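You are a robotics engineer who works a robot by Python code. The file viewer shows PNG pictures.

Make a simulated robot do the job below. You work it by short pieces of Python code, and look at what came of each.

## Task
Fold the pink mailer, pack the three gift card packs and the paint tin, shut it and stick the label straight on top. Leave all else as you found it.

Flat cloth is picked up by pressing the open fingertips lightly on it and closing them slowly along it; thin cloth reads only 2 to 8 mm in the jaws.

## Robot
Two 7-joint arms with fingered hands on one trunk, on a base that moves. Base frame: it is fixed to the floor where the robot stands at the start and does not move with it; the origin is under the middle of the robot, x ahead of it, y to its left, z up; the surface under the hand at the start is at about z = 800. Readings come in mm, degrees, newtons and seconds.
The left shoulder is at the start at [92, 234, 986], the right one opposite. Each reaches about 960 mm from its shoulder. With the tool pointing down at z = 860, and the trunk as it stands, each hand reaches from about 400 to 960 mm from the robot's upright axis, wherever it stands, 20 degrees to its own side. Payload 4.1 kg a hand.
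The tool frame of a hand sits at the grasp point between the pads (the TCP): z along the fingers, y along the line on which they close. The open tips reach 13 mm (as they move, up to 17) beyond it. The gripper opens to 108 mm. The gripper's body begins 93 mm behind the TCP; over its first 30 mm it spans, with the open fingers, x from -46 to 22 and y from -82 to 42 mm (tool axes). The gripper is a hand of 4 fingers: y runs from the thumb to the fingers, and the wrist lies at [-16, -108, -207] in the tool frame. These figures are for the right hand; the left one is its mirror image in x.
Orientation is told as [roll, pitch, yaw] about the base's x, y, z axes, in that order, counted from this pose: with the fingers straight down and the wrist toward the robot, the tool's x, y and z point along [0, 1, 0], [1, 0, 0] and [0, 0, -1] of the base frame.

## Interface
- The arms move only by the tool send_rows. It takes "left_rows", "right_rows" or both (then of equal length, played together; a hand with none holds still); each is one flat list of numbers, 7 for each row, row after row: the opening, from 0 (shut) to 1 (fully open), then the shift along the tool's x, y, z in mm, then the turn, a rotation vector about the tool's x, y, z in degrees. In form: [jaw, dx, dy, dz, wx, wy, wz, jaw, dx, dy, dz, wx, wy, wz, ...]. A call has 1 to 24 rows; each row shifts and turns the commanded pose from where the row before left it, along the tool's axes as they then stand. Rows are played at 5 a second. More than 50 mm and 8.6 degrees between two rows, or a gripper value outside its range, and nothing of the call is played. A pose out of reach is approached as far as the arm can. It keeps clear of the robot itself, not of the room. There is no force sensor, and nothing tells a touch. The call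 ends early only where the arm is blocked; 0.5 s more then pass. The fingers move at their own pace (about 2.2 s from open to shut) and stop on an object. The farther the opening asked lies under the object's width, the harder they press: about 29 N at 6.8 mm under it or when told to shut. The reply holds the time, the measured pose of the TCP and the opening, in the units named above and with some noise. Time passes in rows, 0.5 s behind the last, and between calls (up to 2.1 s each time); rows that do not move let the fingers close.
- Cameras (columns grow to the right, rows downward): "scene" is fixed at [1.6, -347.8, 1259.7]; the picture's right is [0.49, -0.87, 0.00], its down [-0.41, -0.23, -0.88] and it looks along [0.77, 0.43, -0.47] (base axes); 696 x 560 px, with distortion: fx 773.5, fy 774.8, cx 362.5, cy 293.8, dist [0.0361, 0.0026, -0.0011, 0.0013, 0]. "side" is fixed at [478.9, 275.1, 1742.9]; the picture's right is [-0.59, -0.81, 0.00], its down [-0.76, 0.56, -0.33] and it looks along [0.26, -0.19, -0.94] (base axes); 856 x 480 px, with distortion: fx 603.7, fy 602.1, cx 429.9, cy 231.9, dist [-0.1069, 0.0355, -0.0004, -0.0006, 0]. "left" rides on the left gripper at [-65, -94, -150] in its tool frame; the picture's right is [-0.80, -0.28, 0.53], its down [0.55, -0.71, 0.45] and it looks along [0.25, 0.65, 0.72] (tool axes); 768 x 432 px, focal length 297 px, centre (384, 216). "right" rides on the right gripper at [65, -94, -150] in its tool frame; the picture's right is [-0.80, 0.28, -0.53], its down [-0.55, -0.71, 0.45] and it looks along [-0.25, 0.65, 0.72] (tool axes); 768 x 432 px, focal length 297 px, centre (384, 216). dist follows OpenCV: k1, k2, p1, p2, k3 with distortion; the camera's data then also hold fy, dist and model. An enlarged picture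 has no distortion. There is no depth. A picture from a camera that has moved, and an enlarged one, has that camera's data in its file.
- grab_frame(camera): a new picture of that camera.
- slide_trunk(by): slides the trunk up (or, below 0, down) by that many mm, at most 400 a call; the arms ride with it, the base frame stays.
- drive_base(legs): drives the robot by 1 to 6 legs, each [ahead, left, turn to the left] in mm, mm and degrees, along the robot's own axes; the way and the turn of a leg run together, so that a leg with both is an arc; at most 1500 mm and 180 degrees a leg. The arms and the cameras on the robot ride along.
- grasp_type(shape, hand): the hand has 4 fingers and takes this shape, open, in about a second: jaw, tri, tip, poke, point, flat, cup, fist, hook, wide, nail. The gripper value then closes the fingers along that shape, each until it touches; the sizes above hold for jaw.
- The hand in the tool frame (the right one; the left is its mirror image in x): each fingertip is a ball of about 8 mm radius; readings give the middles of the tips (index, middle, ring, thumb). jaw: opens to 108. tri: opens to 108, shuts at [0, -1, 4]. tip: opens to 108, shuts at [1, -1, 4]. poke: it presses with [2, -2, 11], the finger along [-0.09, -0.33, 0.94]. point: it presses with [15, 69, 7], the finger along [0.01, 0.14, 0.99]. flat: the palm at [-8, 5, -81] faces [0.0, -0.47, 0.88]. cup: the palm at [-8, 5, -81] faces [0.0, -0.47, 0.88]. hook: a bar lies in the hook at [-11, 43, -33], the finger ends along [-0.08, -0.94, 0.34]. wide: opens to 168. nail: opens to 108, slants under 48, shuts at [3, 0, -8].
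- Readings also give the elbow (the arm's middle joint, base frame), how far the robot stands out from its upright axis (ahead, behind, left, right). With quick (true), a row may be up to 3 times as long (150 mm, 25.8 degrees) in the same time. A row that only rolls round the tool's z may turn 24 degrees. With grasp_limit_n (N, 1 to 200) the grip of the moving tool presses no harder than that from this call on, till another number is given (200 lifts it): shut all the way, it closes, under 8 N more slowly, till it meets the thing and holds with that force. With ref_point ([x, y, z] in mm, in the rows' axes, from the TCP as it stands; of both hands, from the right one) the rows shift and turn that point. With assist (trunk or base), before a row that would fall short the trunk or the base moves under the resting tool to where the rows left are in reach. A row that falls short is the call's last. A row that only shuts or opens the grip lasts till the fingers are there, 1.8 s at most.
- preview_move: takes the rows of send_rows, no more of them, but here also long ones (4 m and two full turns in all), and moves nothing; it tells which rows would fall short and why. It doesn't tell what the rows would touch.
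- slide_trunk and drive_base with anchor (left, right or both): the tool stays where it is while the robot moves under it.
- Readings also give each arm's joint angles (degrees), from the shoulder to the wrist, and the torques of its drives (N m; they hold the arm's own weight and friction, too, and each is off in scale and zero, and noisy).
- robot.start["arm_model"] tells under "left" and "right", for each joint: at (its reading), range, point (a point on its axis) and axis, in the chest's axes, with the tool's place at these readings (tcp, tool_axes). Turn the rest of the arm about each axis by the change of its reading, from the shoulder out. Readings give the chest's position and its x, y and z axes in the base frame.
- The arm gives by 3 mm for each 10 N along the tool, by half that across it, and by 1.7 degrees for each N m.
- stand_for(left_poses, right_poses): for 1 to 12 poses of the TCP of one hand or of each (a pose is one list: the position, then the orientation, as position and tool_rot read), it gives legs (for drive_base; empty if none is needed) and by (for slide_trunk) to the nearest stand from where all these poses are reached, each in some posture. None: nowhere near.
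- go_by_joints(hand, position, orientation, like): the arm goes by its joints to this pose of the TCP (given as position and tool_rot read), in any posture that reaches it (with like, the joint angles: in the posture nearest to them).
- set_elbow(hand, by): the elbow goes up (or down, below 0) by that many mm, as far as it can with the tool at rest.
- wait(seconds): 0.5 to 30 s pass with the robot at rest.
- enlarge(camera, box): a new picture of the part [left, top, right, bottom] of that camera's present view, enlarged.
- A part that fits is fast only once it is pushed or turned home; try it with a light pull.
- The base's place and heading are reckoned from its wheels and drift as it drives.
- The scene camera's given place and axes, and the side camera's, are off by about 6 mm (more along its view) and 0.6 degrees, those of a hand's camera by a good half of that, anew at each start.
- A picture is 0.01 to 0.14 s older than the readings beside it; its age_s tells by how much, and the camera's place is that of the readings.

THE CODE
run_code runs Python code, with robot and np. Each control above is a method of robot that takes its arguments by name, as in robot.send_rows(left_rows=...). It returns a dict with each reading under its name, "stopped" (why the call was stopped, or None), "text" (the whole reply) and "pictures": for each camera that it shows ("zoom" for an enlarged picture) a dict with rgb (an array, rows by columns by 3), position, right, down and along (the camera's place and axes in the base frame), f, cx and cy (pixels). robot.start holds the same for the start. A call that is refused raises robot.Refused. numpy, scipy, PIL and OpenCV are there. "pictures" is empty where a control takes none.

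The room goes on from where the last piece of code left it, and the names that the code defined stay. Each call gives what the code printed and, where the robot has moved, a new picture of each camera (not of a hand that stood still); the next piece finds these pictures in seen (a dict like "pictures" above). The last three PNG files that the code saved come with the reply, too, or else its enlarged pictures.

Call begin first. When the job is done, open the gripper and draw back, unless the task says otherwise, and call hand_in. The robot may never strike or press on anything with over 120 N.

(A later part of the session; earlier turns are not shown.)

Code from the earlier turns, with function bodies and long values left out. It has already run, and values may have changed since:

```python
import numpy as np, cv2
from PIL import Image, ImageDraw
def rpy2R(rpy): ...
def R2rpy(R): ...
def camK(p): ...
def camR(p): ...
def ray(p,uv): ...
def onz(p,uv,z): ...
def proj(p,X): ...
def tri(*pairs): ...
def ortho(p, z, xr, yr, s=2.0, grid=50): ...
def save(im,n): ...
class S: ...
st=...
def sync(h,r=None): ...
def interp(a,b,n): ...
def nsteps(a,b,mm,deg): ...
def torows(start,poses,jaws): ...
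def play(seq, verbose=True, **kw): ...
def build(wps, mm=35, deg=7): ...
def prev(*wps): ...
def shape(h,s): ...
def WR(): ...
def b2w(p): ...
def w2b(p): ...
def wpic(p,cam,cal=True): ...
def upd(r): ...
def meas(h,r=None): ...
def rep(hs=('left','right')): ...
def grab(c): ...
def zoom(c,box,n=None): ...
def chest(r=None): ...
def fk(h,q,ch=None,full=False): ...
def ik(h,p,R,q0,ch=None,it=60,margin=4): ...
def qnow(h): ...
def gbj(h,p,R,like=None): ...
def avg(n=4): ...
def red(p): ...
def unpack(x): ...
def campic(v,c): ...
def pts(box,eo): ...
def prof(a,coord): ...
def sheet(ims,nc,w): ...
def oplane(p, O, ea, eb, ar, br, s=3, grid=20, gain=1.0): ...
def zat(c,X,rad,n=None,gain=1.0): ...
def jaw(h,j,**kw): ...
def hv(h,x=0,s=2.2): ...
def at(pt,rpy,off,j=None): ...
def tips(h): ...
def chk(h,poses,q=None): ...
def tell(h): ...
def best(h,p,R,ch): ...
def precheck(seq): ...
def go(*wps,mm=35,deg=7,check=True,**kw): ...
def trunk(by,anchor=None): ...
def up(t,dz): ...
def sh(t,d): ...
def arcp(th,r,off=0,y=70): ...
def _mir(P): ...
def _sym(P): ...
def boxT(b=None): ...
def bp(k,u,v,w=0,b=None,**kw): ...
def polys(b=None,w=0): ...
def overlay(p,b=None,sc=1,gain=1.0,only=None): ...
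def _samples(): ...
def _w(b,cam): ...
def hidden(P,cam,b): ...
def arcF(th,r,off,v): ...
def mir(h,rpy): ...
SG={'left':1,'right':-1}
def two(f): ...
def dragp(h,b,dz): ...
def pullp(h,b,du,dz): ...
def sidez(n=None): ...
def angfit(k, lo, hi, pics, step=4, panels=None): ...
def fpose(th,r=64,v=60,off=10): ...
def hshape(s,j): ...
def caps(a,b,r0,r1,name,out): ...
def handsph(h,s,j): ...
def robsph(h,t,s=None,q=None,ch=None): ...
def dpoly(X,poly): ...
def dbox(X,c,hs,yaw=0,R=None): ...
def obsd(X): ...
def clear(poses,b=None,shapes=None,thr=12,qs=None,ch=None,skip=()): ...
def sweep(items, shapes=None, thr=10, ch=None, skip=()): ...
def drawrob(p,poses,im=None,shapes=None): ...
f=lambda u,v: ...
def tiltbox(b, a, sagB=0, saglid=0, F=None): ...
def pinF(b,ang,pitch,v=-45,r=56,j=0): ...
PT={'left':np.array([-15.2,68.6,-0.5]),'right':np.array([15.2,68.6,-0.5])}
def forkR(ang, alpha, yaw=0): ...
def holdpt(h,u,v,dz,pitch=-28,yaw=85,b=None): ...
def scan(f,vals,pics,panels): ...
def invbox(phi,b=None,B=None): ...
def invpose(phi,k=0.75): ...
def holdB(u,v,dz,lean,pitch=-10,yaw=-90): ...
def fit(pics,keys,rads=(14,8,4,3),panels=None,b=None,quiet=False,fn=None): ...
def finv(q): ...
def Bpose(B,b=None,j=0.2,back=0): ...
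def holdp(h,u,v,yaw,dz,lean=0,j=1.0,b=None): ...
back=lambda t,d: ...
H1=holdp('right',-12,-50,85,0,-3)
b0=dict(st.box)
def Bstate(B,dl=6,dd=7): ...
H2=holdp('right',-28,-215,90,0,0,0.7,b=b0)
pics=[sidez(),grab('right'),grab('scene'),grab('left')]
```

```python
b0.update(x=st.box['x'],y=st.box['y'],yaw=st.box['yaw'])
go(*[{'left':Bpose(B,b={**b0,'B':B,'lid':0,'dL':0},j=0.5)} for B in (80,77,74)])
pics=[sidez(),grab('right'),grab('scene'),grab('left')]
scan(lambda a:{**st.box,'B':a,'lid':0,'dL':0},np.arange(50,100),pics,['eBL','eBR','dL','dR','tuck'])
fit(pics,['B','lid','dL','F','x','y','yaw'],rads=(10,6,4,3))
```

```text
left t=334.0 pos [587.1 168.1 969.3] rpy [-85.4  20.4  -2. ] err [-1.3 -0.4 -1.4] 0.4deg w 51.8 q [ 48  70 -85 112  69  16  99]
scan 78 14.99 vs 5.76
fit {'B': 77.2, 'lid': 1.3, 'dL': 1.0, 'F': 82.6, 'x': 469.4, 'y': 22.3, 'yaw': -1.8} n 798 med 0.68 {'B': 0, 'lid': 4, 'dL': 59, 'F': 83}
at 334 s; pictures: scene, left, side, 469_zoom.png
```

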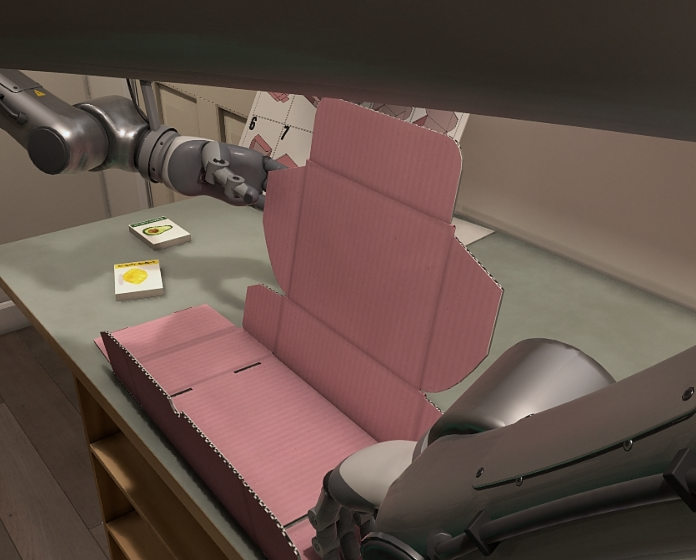

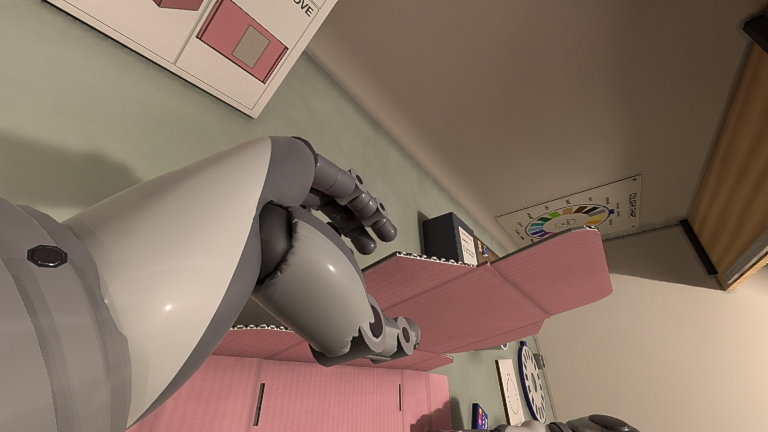

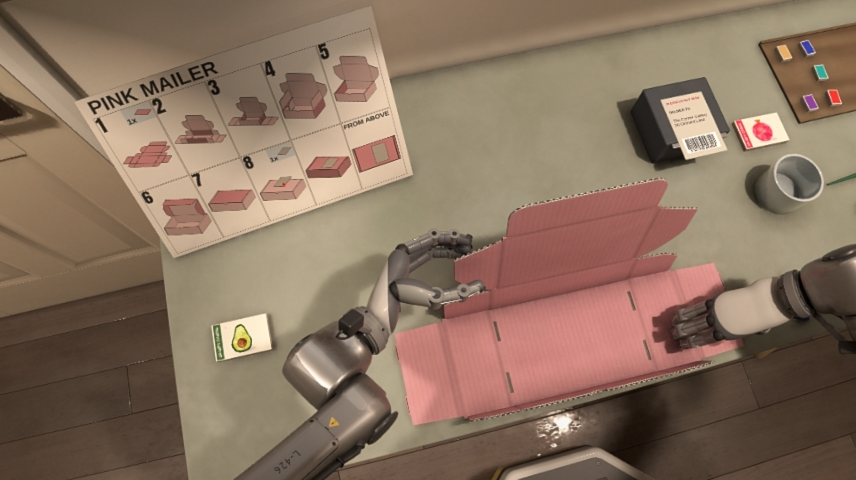

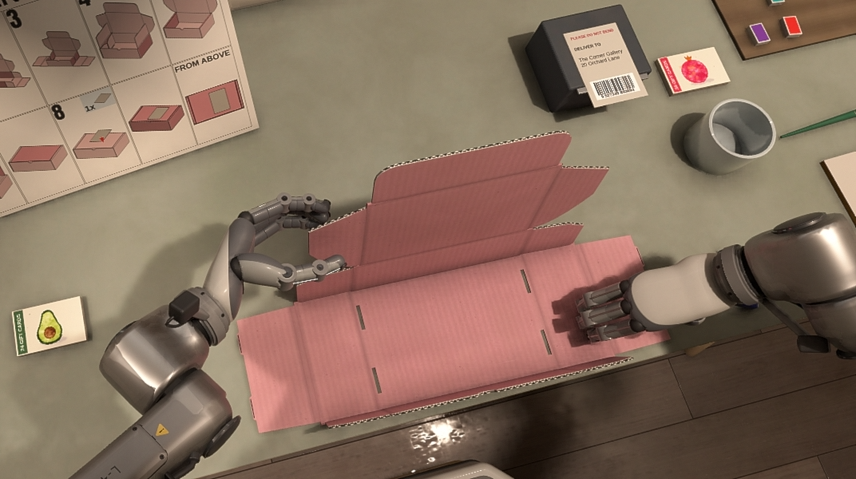

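```python
b0.update(x=st.box['x'],y=st.box['y'],yaw=st.box['yaw'],F=82.6)
H2=holdp('right',-22,-222,90,0,0,0.55,b=b0)
def Bpose(B,b=None,j=0.2,back=0):
    b=b or Bstate(B);ang=B+b['lid'];R=forkR(np.interp(ang,[20,30,70,100,140],[22,30,66,92,121]),np.interp(B,[0,30,60,90,125,135],[30,28,5,-15,-27,-32]),b['yaw'])
    return at(bp('dL',248,146,-9,b=b),R,[0,19,4+back],j)
sweep([(B,{'left':Bpose(B),'right':H2},Bstate(B)) for B in (90,105,118,125,131)],thr=10)
go({'right':up(st.cmd['right'],20),'mm':10},{'right':up(H2,15),'n':4},{'right':up(H2,4),'mm':10},{'right':up(H2,-6),'mm':4})
go(*[{'left':Bpose(B)} for B in list(range(76,130,3))+[130]])
pics=[sidez(),grab('right'),grab('scene'),grab('left')]
st.box=Bstate(129); fit(pics,['B','lid','dL','x','y','yaw'],rads=(20,12,6,4,3)); save(overlay(pics[2]),'a.png')
b0.update(x=st.box['x'],y=st.box['y'],yaw=st.box['yaw'])
go(*[{'left':Bpose(B,b={**b0,'B':B,'lid':0,'dL':0},j=0.2)} for B in list(range(133,88,-4))])
jaw('left',0.5)
pics=[sidez(),grab('right'),grab('scene'),grab('left')]
scan(lambda a:{**st.box,'B':a,'lid':1,'dL':1},np.arange(70,110),pics,['eBL','eBR','dL','dR','tuck'])
fit(pics,['B','lid','dL','x','y','yaw'],rads=(10,6,4,3))
```

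```text
l:ringtip/dL -5@131; l:middletip/dL -2@131; r:thumbtip/iR 0@90; l:indextip/dL 1@90; r:middletip/oR 1@90; r:indextip/oR 1@90; r:middletip/rR 3@90; r:indextip/rR 3@90; r:thumbtip/table 3@90; r:middletip/table 3@90; r:indextip/table 3@90; r:middle1/dR 4@131; r:ringtip/oR 5@90; l:index2/dL 5@90; r:ringtip/rR 6@90; l:ring2/dL 6@125; r:ringtip/table 7@90; r:middletip/iR 8@90; r:indextip/iR 8@90; r:palm/dR 9@131
right t=336.4 pos [ 431.6 -200.1  815.1] rpy [-0.1 -0.4 88.1] err [ 0.  -1.3  6.9] 0.6deg w 60.2 q [  76   65 -128  121   35   -2   16]
left t=340.6 pos [416.7 173.  920.9] rpy [-60.6 -28.3  -1.8] err [-1.2 -1.3 -0.7] 0.2deg w 22.0 q [-14  56 -35 130  48   5  35]
fit {'B': 127.7, 'lid': 8.1, 'dL': 8.5, 'x': 464.7, 'y': 22.9, 'yaw': -0.7} n 864 med 0.84 {'B': 33, 'lid': 43, 'dL': 23}
left t=343.6 pos [535.3 172.9 975.7] rpy [-75.5   7.6  -0.8] err [-1.   0.9 -0.5] 0.2deg w 22.0 q [  9  58 -30 123  79 -20  61]
left t=345.1 pos [535.5 172.5 975.6] rpy [-75.5   7.5  -0.8] err [-0.8  0.6 -0.6] 0.2deg w 51.1 q [  9  58 -30 123  79 -21  61]
scan 91 14.98 vs 6.28
fit {'B': 90.9, 'lid': 1.4, 'dL': 0.8, 'x': 463.6, 'y': 23.5, 'yaw': -0.5} n 727 med 0.46 {'B': 0, 'lid': 3, 'dL': 55}
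at 345 s; pictures: scene, right, left, side, a.png
```

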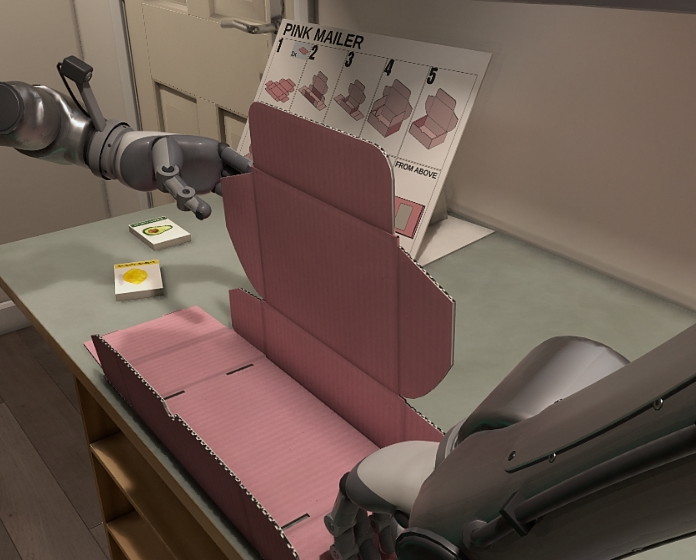

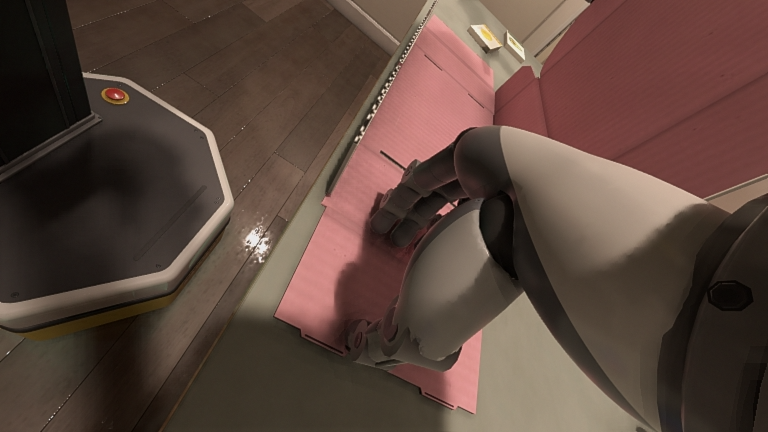

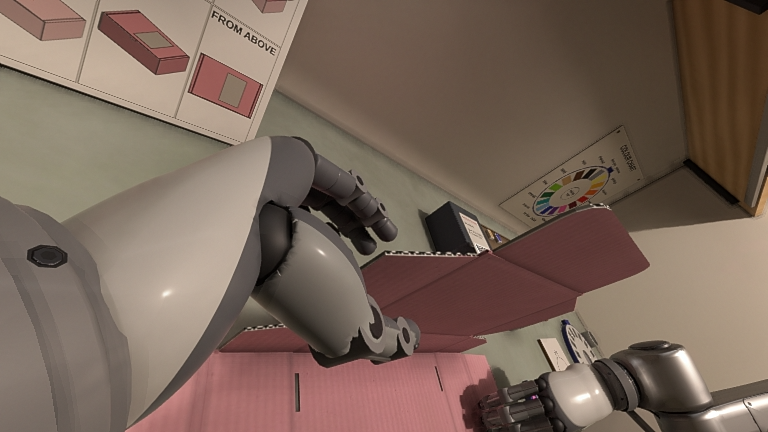

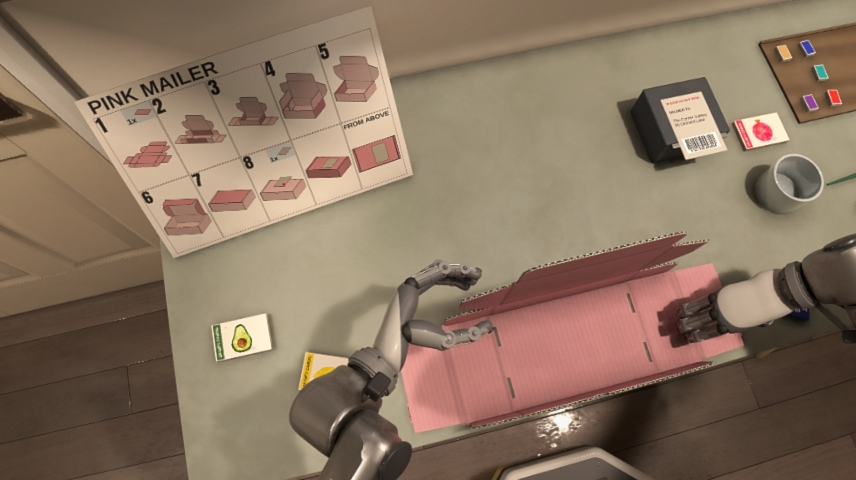

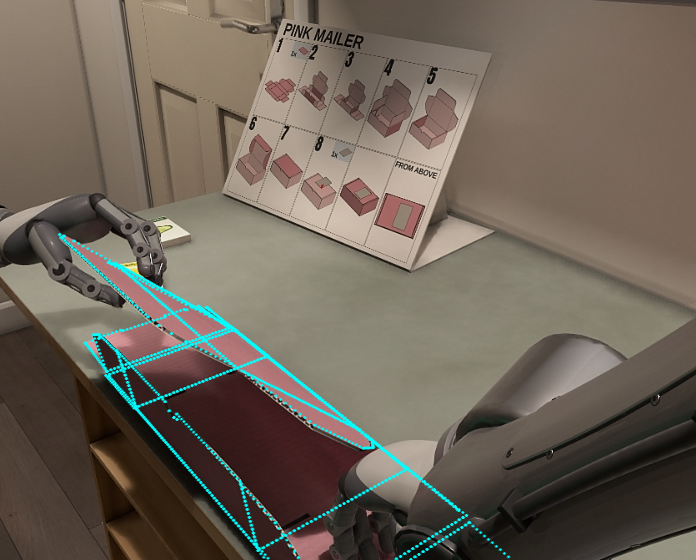

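```python
b0.update(x=st.box['x'],y=st.box['y'],yaw=st.box['yaw'])
def Bpull(B):
    b={**b0,'B':B,'lid':0,'dL':0}; return at(bp('dL',248,146,9.5,b=b),Bpose(B,b)[1],[3,-36,3],0.5)
def measB():
    pics=[sidez(),grab('right'),grab('scene'),grab('left')]
    scan(lambda a:{**st.box,'B':a,'lid':1,'dL':0},np.arange(50,110),pics,['eBL','eBR','dL','dR','tuck'])
    fit(pics,['B','lid','dL','x','y','yaw'],rads=(10,6,4,3))
for lo in (68,60):
    go(*[{'left':Bpull(B)} for B in list(range(92,lo,-4))+[lo]],verbose=False); measB()
    go(*[{'left':Bpull(B)} for B in list(range(lo+4,96,4))],verbose=False); measB()
    if st.box['B']+st.box['lid']*0.4<89: break
```

```text
scan 67 13.81 vs 4.82
fit {'B': 68.7, 'lid': -0.7, 'dL': -1.0, 'x': 463.6, 'y': 23.2, 'yaw': -0.5} n 754 med 0.55 {'B': 0, 'lid': 7, 'dL': 58}
scan 75 15.05 vs 5.47
fit {'B': 76.4, 'lid': -0.4, 'dL': -1.0, 'x': 463.7, 'y': 23.6, 'yaw': -0.5} n 746 med 0.58 {'B': 4, 'lid': 4, 'dL': 54}
at 350 s; pictures: scene, left, side, 493_zoom.png, 499_zoom.png
```

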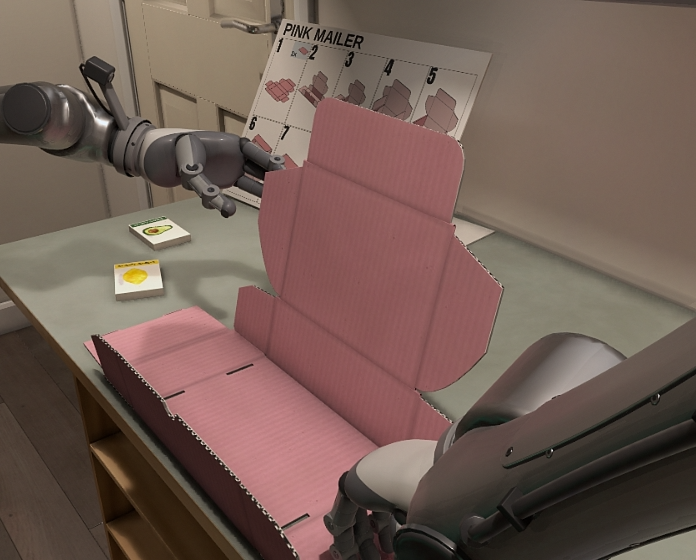

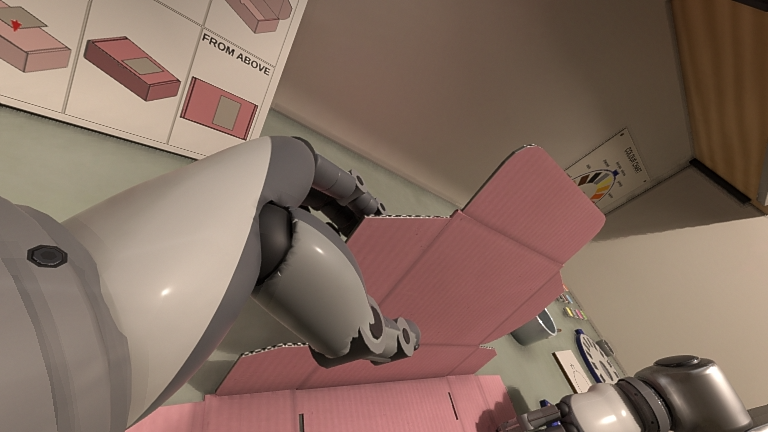

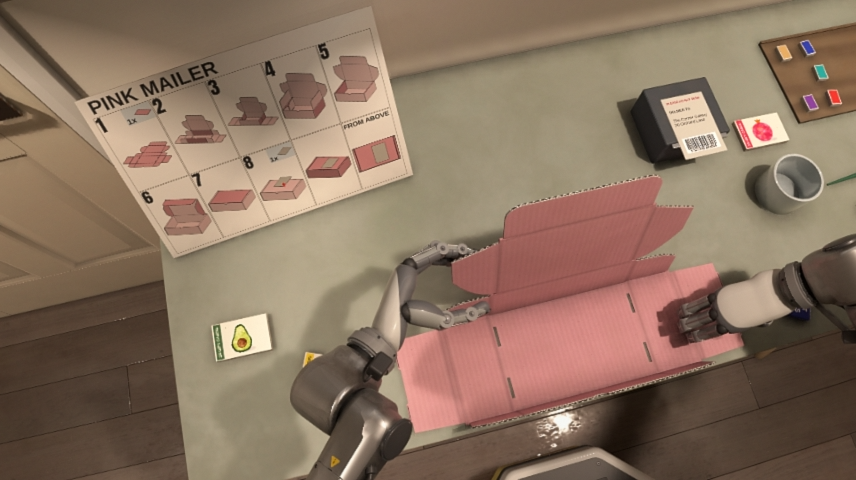

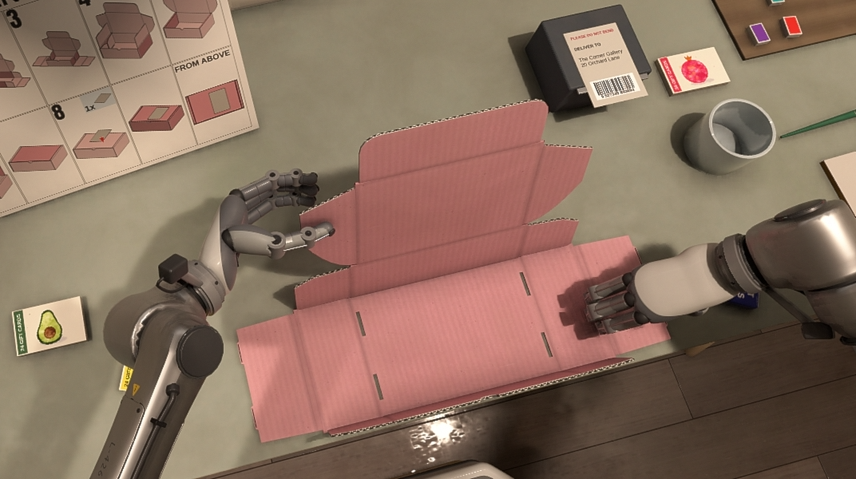

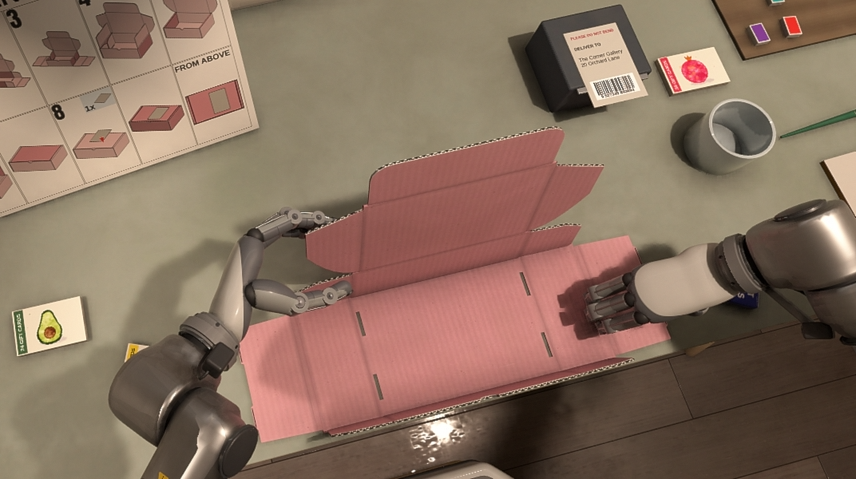

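```python
def Bpush(B):
    b={**b0,'B':B,'lid':1,'dL':1}; return at(bp('dL',248,146,-9.5,b=b),Bpose(B,b)[1],[0,35,4],0.5)
go(*[{'left':Bpush(B)} for B in (78,81,84,87,88)],verbose=False); measB()
go(*[{'left':Bpush(B)} for B in (84,80,79)],verbose=False); measB()
```

```text
scan 90 14.44 vs 5.21
fit {'B': 90.6, 'lid': -0.5, 'dL': -0.6, 'x': 463.6, 'y': 23.5, 'yaw': -0.5} n 738 med 0.65 {'B': 0, 'lid': 4, 'dL': 54}
scan 89 15.45 vs 5.82
fit {'B': 89.8, 'lid': -0.2, 'dL': -0.8, 'x': 463.6, 'y': 23.7, 'yaw': -0.4} n 749 med 0.60 {'B': 0, 'lid': 3, 'dL': 55}
at 353 s; pictures: scene, left, side, 506_zoom.png, 512_zoom.png
```

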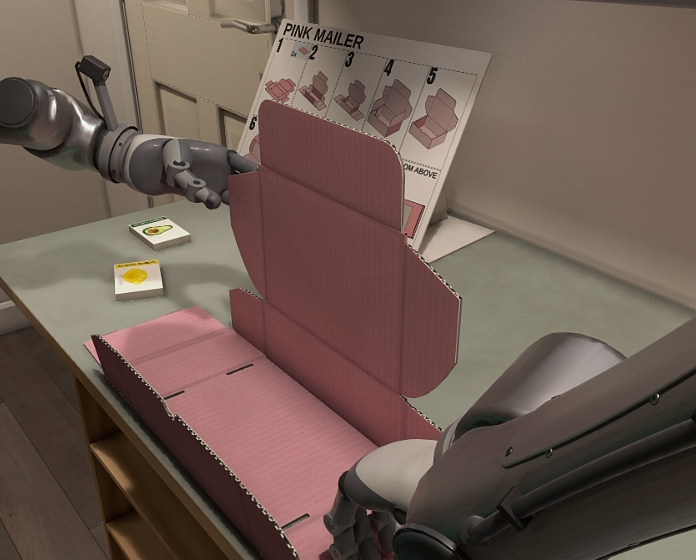

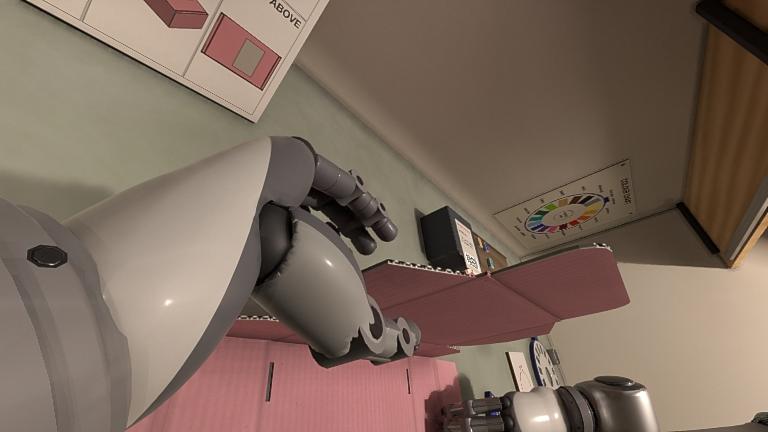

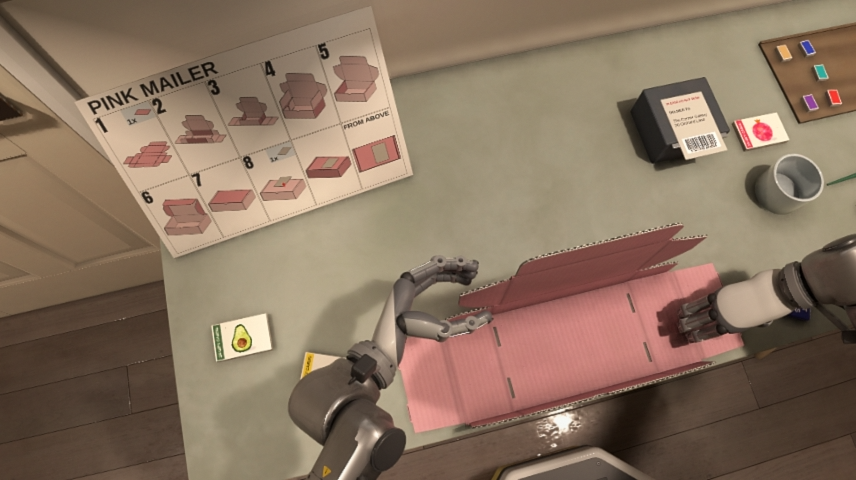

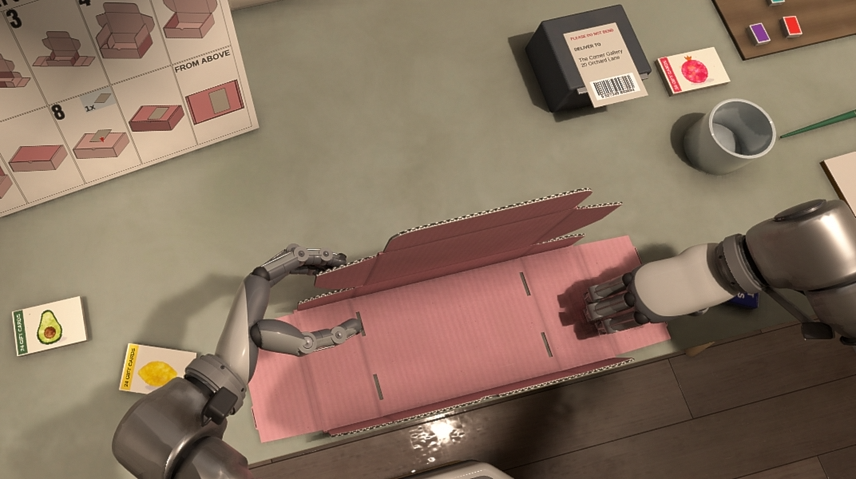

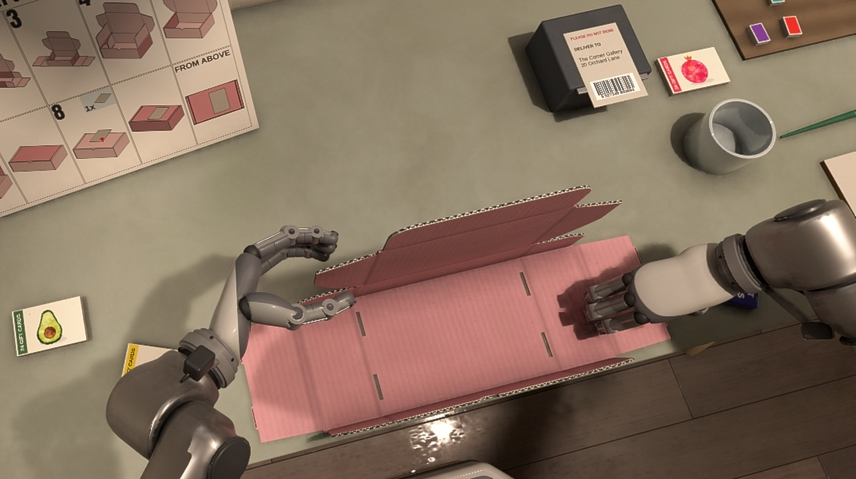

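```python
go(*[{'left':Bpull(B)} for B in (90,88,87)],mm=4,verbose=False)
go({'left':Bpull(92)},verbose=False); 
go({'left':back(st.cmd['left'],70)},mm=15)
H1=holdp('right',-5,-70,88,0,-4)
go({'right':up(st.cmd['right'],30),'mm':10},{'right':up(H1,25)},{'right':up(H1,4),'mm':10},{'right':up(H1,-6),'mm':4})
measB(); fit([sidez(),grab('right'),grab('scene')],['F','x','y','yaw'],rads=(6,4,3)); b0=dict(st.box)
def earpose(h,k,e,r=58,z=42,off=9.0,pitch=-8,yaws=None,b=None):
    b=b or b0;sg=SG[h];fb=1 if k[1]=='B' else -1
    P=bp(k,fb*(76.5+z),sg*(115+r),-off,b=b,**{k:e})
    yaw=np.interp(e,[0,60,90,130],yaws or ([-105,-85,-65,-55] if fb==1 else [-55,-62,-70,-80]))
    return at(P,[0,pitch,b['yaw']+sg*yaw],PT[h])
for k in ('eFL','eBL'):
    it=[(e,{'left':earpose('left',k,e),'right':H1},{**b0,k:max(e,0),**({'eFL':85} if k=='eBL' else {})}) for e in (-12,0,15,30,45,60,75,90,105,120,130)]
    sweep(it,{'left':'point'},thr=10,skip=('table','floor','oR')); chk('left',[it[i][1]['left'] for i in (0,5,10)],q=np.array([60,70,-90,110,20,-20,60.]))
```

```text
left t=356.9 pos [562.2 240.1 991.4] rpy [-74.4   5.   -0.2] err [-1.9  1.9 -0.5] 0.3deg w 51.8 q [ 10  62 -22 116 105 -25  38]
right t=360.2 pos [448.5 -47.9 812.8] rpy [-4.1 -1.7 87.6] err [ 0.2 -1.8  5.3] 0.5deg w 104.2 q [  66   50 -109  120   27  -21   28]
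scan 87 12.66 vs 5.14
fit {'B': 88.3, 'lid': -1.4, 'dL': -0.3, 'x': 463.5, 'y': 23.7, 'yaw': -0.4} n 623 med 0.51 {'B': 1, 'lid': 2, 'dL': 38}
fit {'F': 82.8, 'x': 463.7, 'y': 23.8, 'yaw': -0.5} n 502 med 0.53 {'F': 83}
l:indextip/eFL -0@0; l:index2/eFL 1@0
left [336.6 259.  830.4] [  0.   -8.  -55.5] q [ 16  84 -78 131 -18 -13  63] e 0.0 0.0 elbow [ 123.9  619.2 1203.8] wrist [ 272.8  380.1 1020.4]
left [410.6 243.1 838.8] [  0.   -8.  -62.5] q [ 42  81 -96 124  -3  -7  56] e 0.0 0.0 elbow [ 208.9  600.8 1223.1] wrist [ 362.   371.1 1028.7]
left [436.1 178.1 839.3] [ -0.   -8.  -80.5] q [  66   69 -116  118    3    2   50] e 0.0 0.0 elbow [ 312.7  547.3 1245.5] wrist [ 429.5  314.8 1029.3]
l:indextip/eBL 0@130; l:index2/eBL 1@0; l:thumbtip/eFL 6@130; l:thumb2/eFL 7@130
left [596.3 254.2 832.7] [   0.    -8.  -105.5] q [  83   47 -143   70   17   55   36] e 0.0 0.0 elbow [ 420.8  426.  1271. ] wrist [ 648.2  380.9 1022.7]
left [506.7 244.2 834.7] [  0.   -8.  -85.5] q [  80   65 -133  103   22   23   34] e 0.0 0.0 elbow [ 351.3  515.9 1292.4] wrist [ 512.   381.  1024.6]
left [465.9 172.7 834.8] [  0.   -8.  -55.5] q [ 38  68 -83 125  16 -26  44] e 0.0 0.0 elbow [ 244.7  567.6 1149.7] wrist [ 402.2  293.8 1024.8]
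at 360 s; pictures: scene, right, left, side, 525_zoom.png, 529_zoom.png
```

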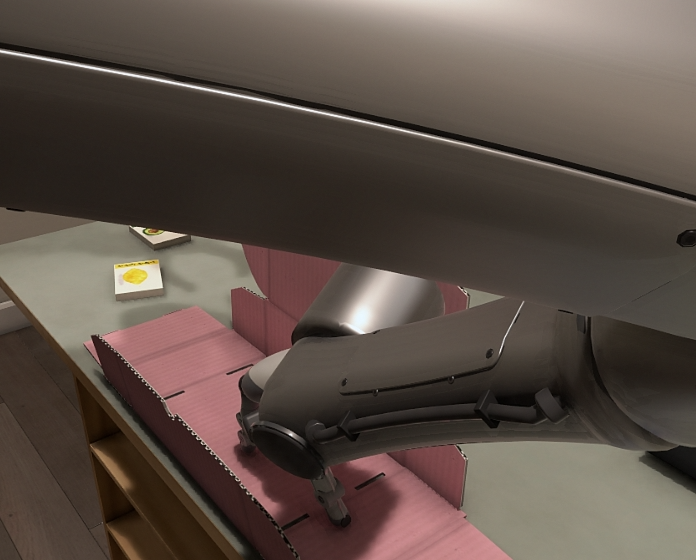

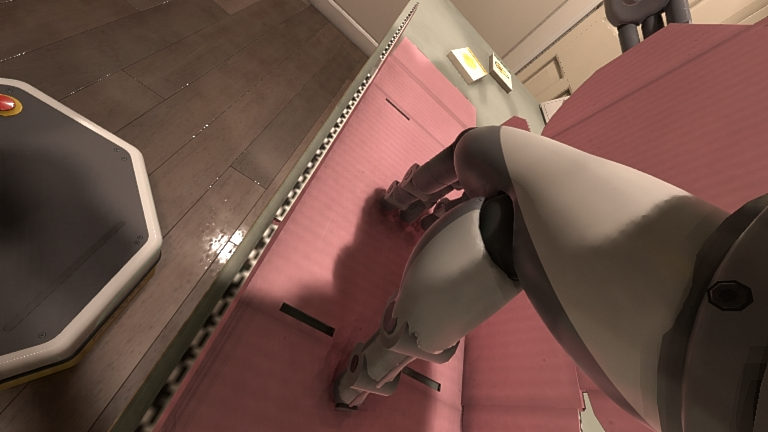

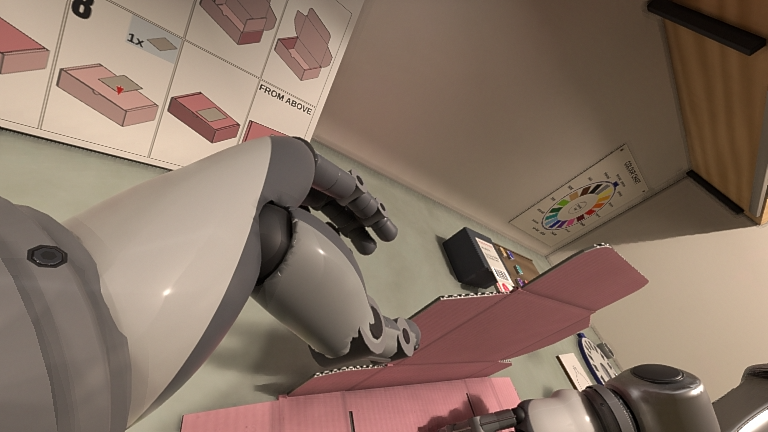

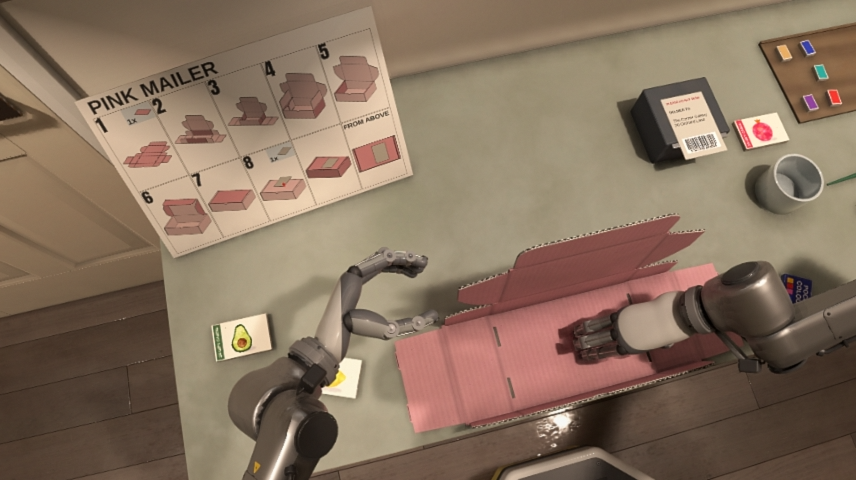

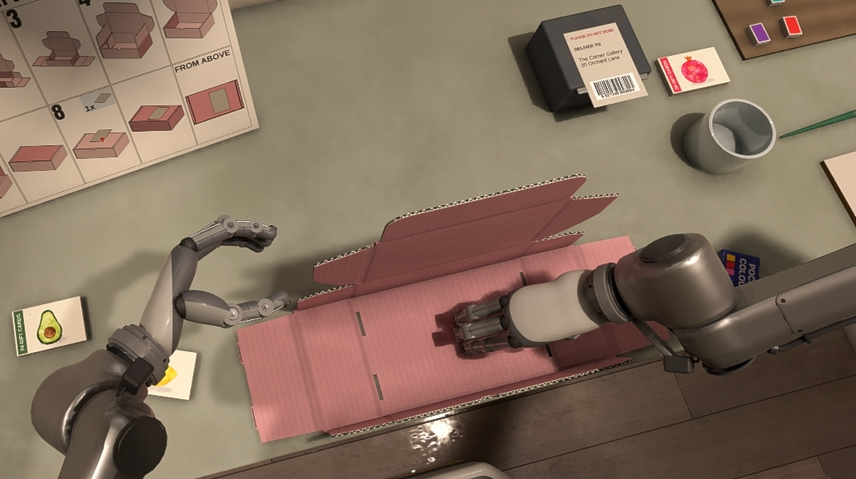

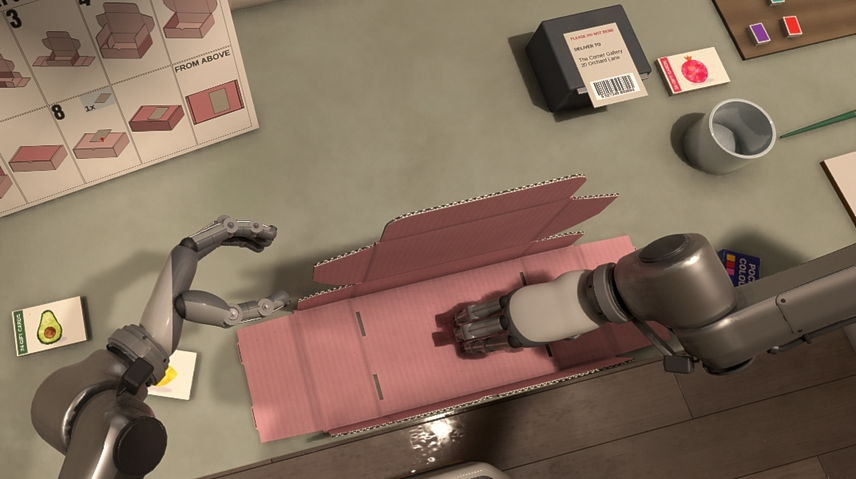

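```python
def dot(): Image.new('RGB',(4,4)).save('dot.png')
t=earpose('left','eBL',-14)
go({'left':back(st.cmd['left'],50)},{'left':sh(t,[-10,70,60])},verbose=False)
shape('left','point')
go({'left':sh(t,[0,40,0])},{'left':t,'mm':15},verbose=False)
go(*[{'left':earpose('left','eBL',e)} for e in range(-8,121,8)])
def measE(k,lo,hi,extra=()):
    pics=[sidez(),grab('right'),grab('scene'),grab('left')]
    scan(lambda a:{**st.box,k:a},np.arange(lo,hi),pics,[k]); fit(pics,[k,'B','F','x','y','yaw',*extra],rads=(6,4,3)); return pics
pics=measE('eBL',90,140); save(overlay(pics[0]),'a.png')
go(*[{'left':earpose('left','eBL',e)} for e in range(112,63,-8)])
pics=measE('eBL',55,110); save(overlay(pics[3]),'b.png')
```

```text
left point [[-14.5, 72.5, -2.8], [11.2, -9.2, -55.1], [26.9, -10.8, -62.9], [-11.1, 36.6, -28.8]]
left t=373.1 pos [463.4 183.1 833.3] rpy [  0.1  -8.  -57.8] err [-0.9  0.1 -1.6] 0.2deg w 103.9 q [  2  36 -23 128  49 -66 -17]
scan 118 2.60 vs 1.82
fit {'eBL': 119.8, 'B': 89.8, 'F': 83.1, 'x': 462.9, 'y': 23.9, 'yaw': -0.3} n 633 med 0.72 {'eBL': 19, 'B': 2, 'F': 121}
left t=377.6 pos [499.7 242.3 832.9] rpy [  0.   -8.1 -82.6] err [-1.3  1.  -1.9] 0.2deg w 103.9 q [ 14  47 -22 113  83 -70 -49]
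scan 88 2.59 vs 1.84
fit {'eBL': 85.2, 'B': 88.7, 'F': 82.6, 'x': 463.2, 'y': 24.4, 'yaw': -0.4} n 601 med 0.61 {'eBL': 26, 'B': 7, 'F': 95}
at 378 s; pictures: scene, right, left, side, a.png, b.png
```

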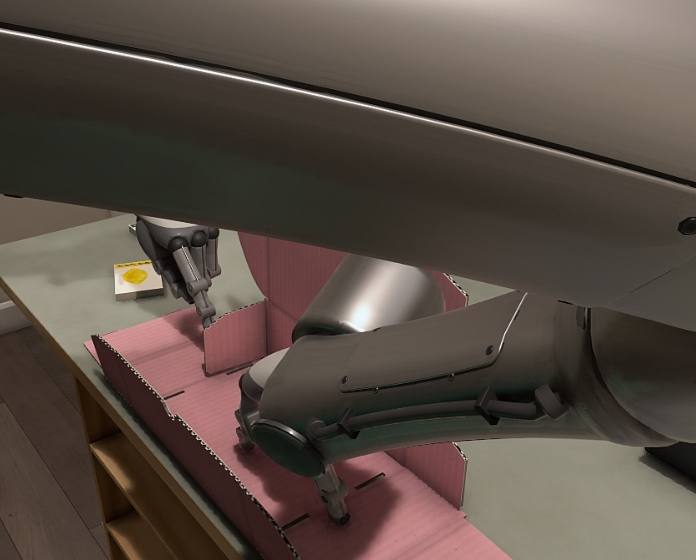

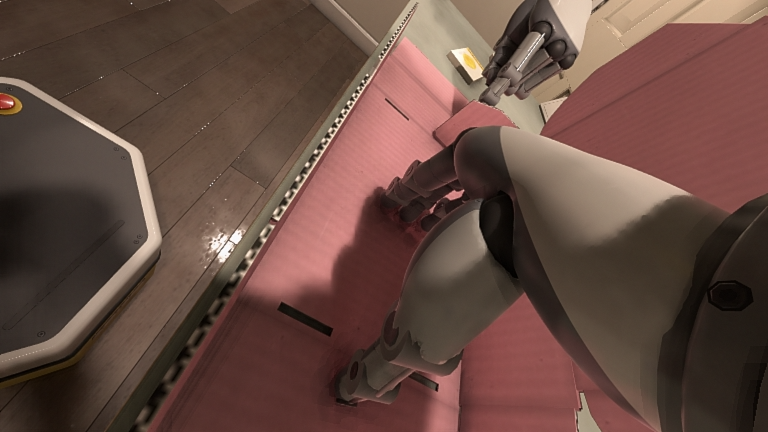

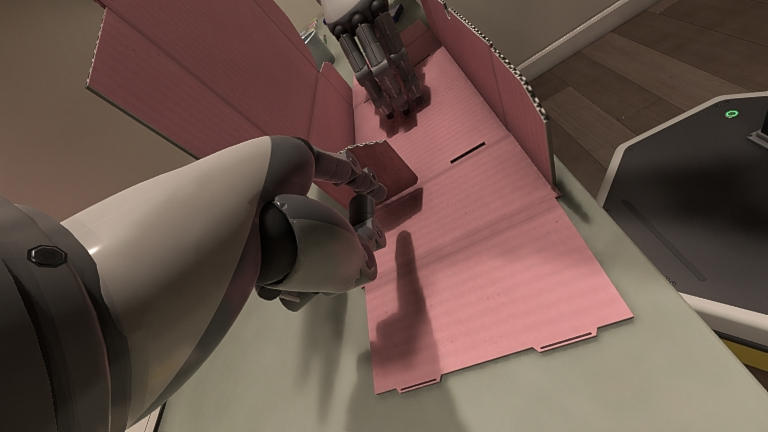

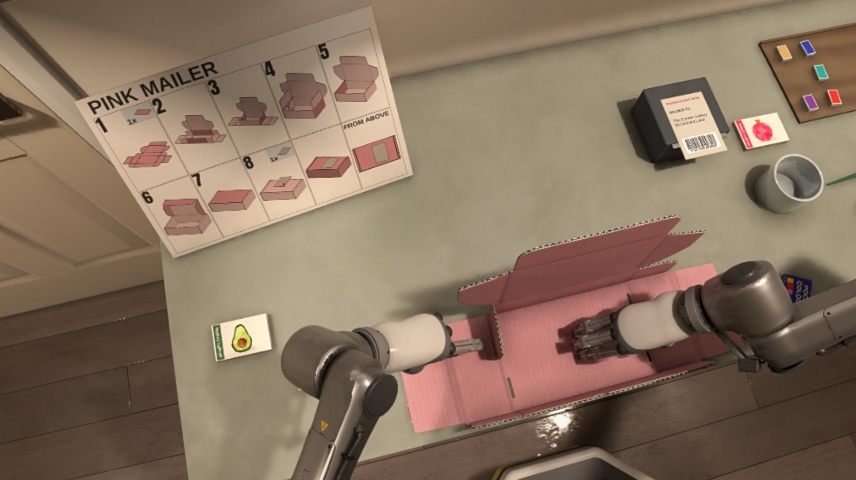

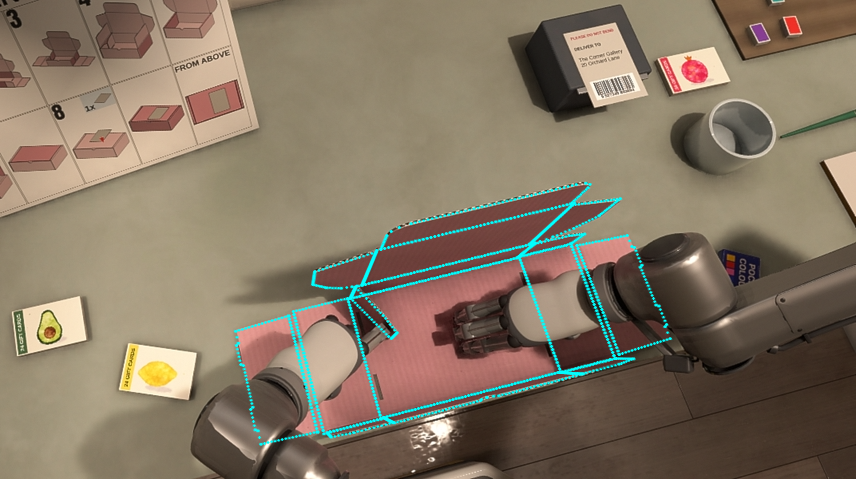

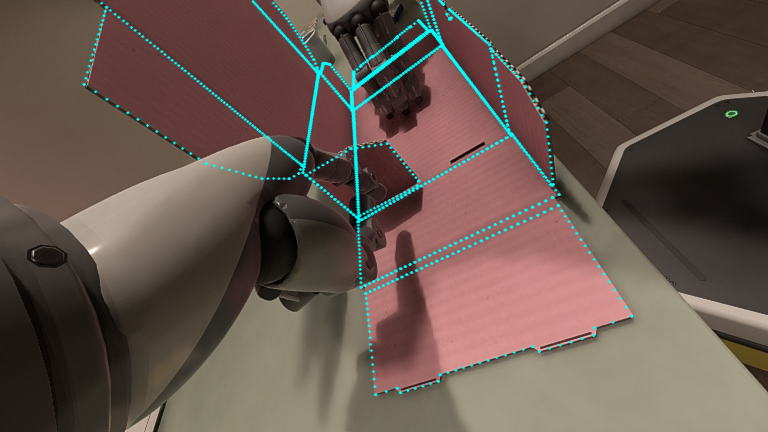

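```python
b0=dict(st.box)
def Fpush(a,h='left',v=90): return at(bp('F',-76.5-58,v*SG[h],-9,b=b0,F=a),[0,-8,b0['yaw']-40*SG[h]],PT[h])
t=earpose('left','eFL',-14)
sweep([(a,{'left':Fpush(a),'right':st.cmd['right']},{**b0,'F':max(a,83)}) for a in (70,90,110)],thr=10,skip=('table','floor','oR'))
go({'left':sh(st.cmd['left'],[0,50,70])},{'left':up(Fpush(65),75)},{'left':Fpush(65),'mm':20},verbose=False)
go(*[{'left':Fpush(a)} for a in list(range(75,111,5))+list(range(105,69,-7))],verbose=False)
fit([sidez(),grab('right'),grab('scene')],['F','x','y','yaw'],rads=(8,4,3)); b0=dict(st.box)
t=earpose('left','eFL',-14)
go({'left':sh(Fpush(62),[0,60,0])},{'left':t},mm=20,verbose=False)
go(*[{'left':earpose('left','eFL',e)} for e in range(-8,121,8)])
pics=measE('eFL',90,140); save(overlay(pics[0]),'a.png')
go(*[{'left':earpose('left','eFL',e)} for e in range(112,63,-8)])
pics=measE('eFL',55,110)
```

```text
l:indextip/F 0@90; l:index2/F 4@90; l:ring2/eFL 9@90; l:ring1/eFL 9@90
PREVIEW (14 rows): ['left hand would fall short: row 10 (row 10: joint 3, 4 at its end (1 is at the shoulder); short by 22.0 mm and 4.0 degrees; another posture of the arm reaches the last pose; with assist the robot looks for a place from which the rows are in reach)']
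Traceback (most recent call last):
  File "code57", line 6, in <module>
    go({'left':sh(st.cmd['left'],[0,50,70])},{'left':up(Fpush(65),75)},{'left':Fpush(65),'mm':20},verbose=False)
    ~~^^^^^^^^^^^^^^^^^^^^^^^^^^^^^^^^^^^^^^^^^^^^^^^^^^^^^^^^^^^^^^^^^^^^^^^^^^^^^^^^^^^^^^^^^^^^^^^^^^^^^^^^^^
RuntimeError: preview says short; nothing moved
at 380 s; pictures: scene, side
```

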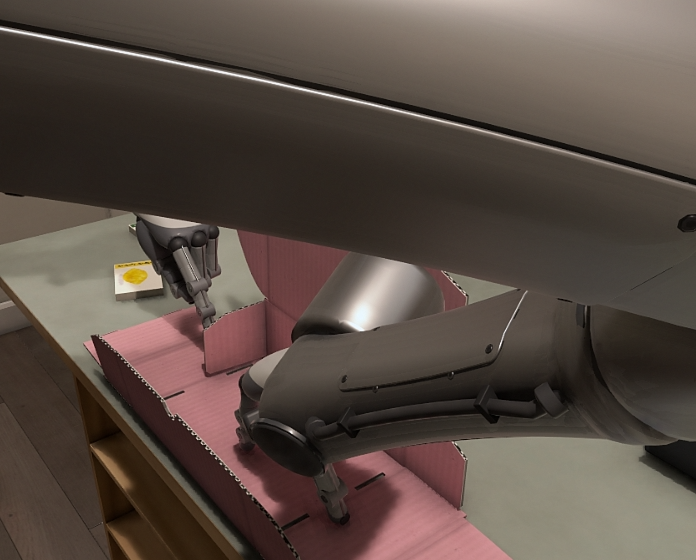

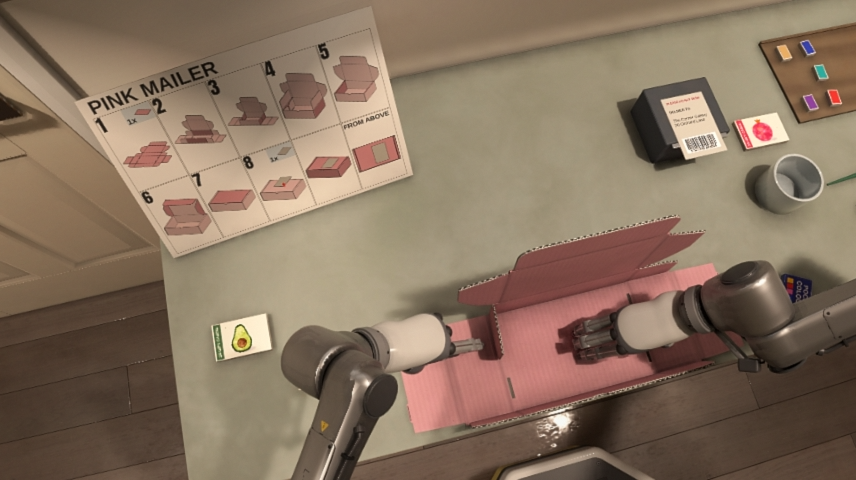

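```python
Rq=Fpush(65)[1]
w1=at(bp('floor',0,235,55),[0,-8,-70],PT['left']); w2=at(bp('floor',-115,225,55),[0,-8,-50],PT['left'])
go({'left':w1},{'left':w2},{'left':Fpush(62),'mm':25},verbose=False)
go(*[{'left':Fpush(a)} for a in list(range(70,111,5))+list(range(105,69,-7))],verbose=False)
fit([sidez(),grab('right'),grab('scene')],['F','x','y','yaw'],rads=(8,4,3)); b0=dict(st.box)
t=earpose('left','eFL',-16)
go({'left':sh(Fpush(62),[0,60,0])},{'left':t},mm=20,verbose=False)
go(*[{'left':earpose('left','eFL',e)} for e in range(-8,121,8)])
pics=measE('eFL',90,140); save(overlay(pics[0]),'a.png')
go(*[{'left':earpose('left','eFL',e)} for e in range(112,63,-8)])
pics=measE('eFL',55,110)
```

```text
fit {'F': 83.6, 'x': 463.2, 'y': 23.7, 'yaw': -0.5} n 498 med 0.51 {'F': 93}
left t=397.9 pos [436.9 187.6 838.9] rpy [  0.1  -8.2 -77.7] err [-0.9  0.3 -0.3] 0.4deg w 0.0 q [  56   72 -101  127   48  -10    5]
scan 121 2.70 vs 2.04
fit {'eFL': 119.1, 'B': 88.5, 'F': 84.3, 'x': 462.7, 'y': 24.1, 'yaw': -0.4} n 709 med 0.81 {'eFL': 19, 'B': 4, 'F': 148}
left t=402.3 pos [413.  239.9 837.5] rpy [  0.3  -8.2 -63.4] err [-1.5 -0.1 -1. ] 0.4deg w 0.0 q [ 30  79 -79 130  30 -15  20]
scan 90 2.64 vs 2.05
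fit {'eFL': 89.6, 'B': 88.6, 'F': 81.8, 'x': 462.9, 'y': 24.2, 'yaw': -0.3} n 643 med 0.66 {'eFL': 14, 'B': 6, 'F': 148}
at 403 s; pictures: scene, left, side, a.png
```

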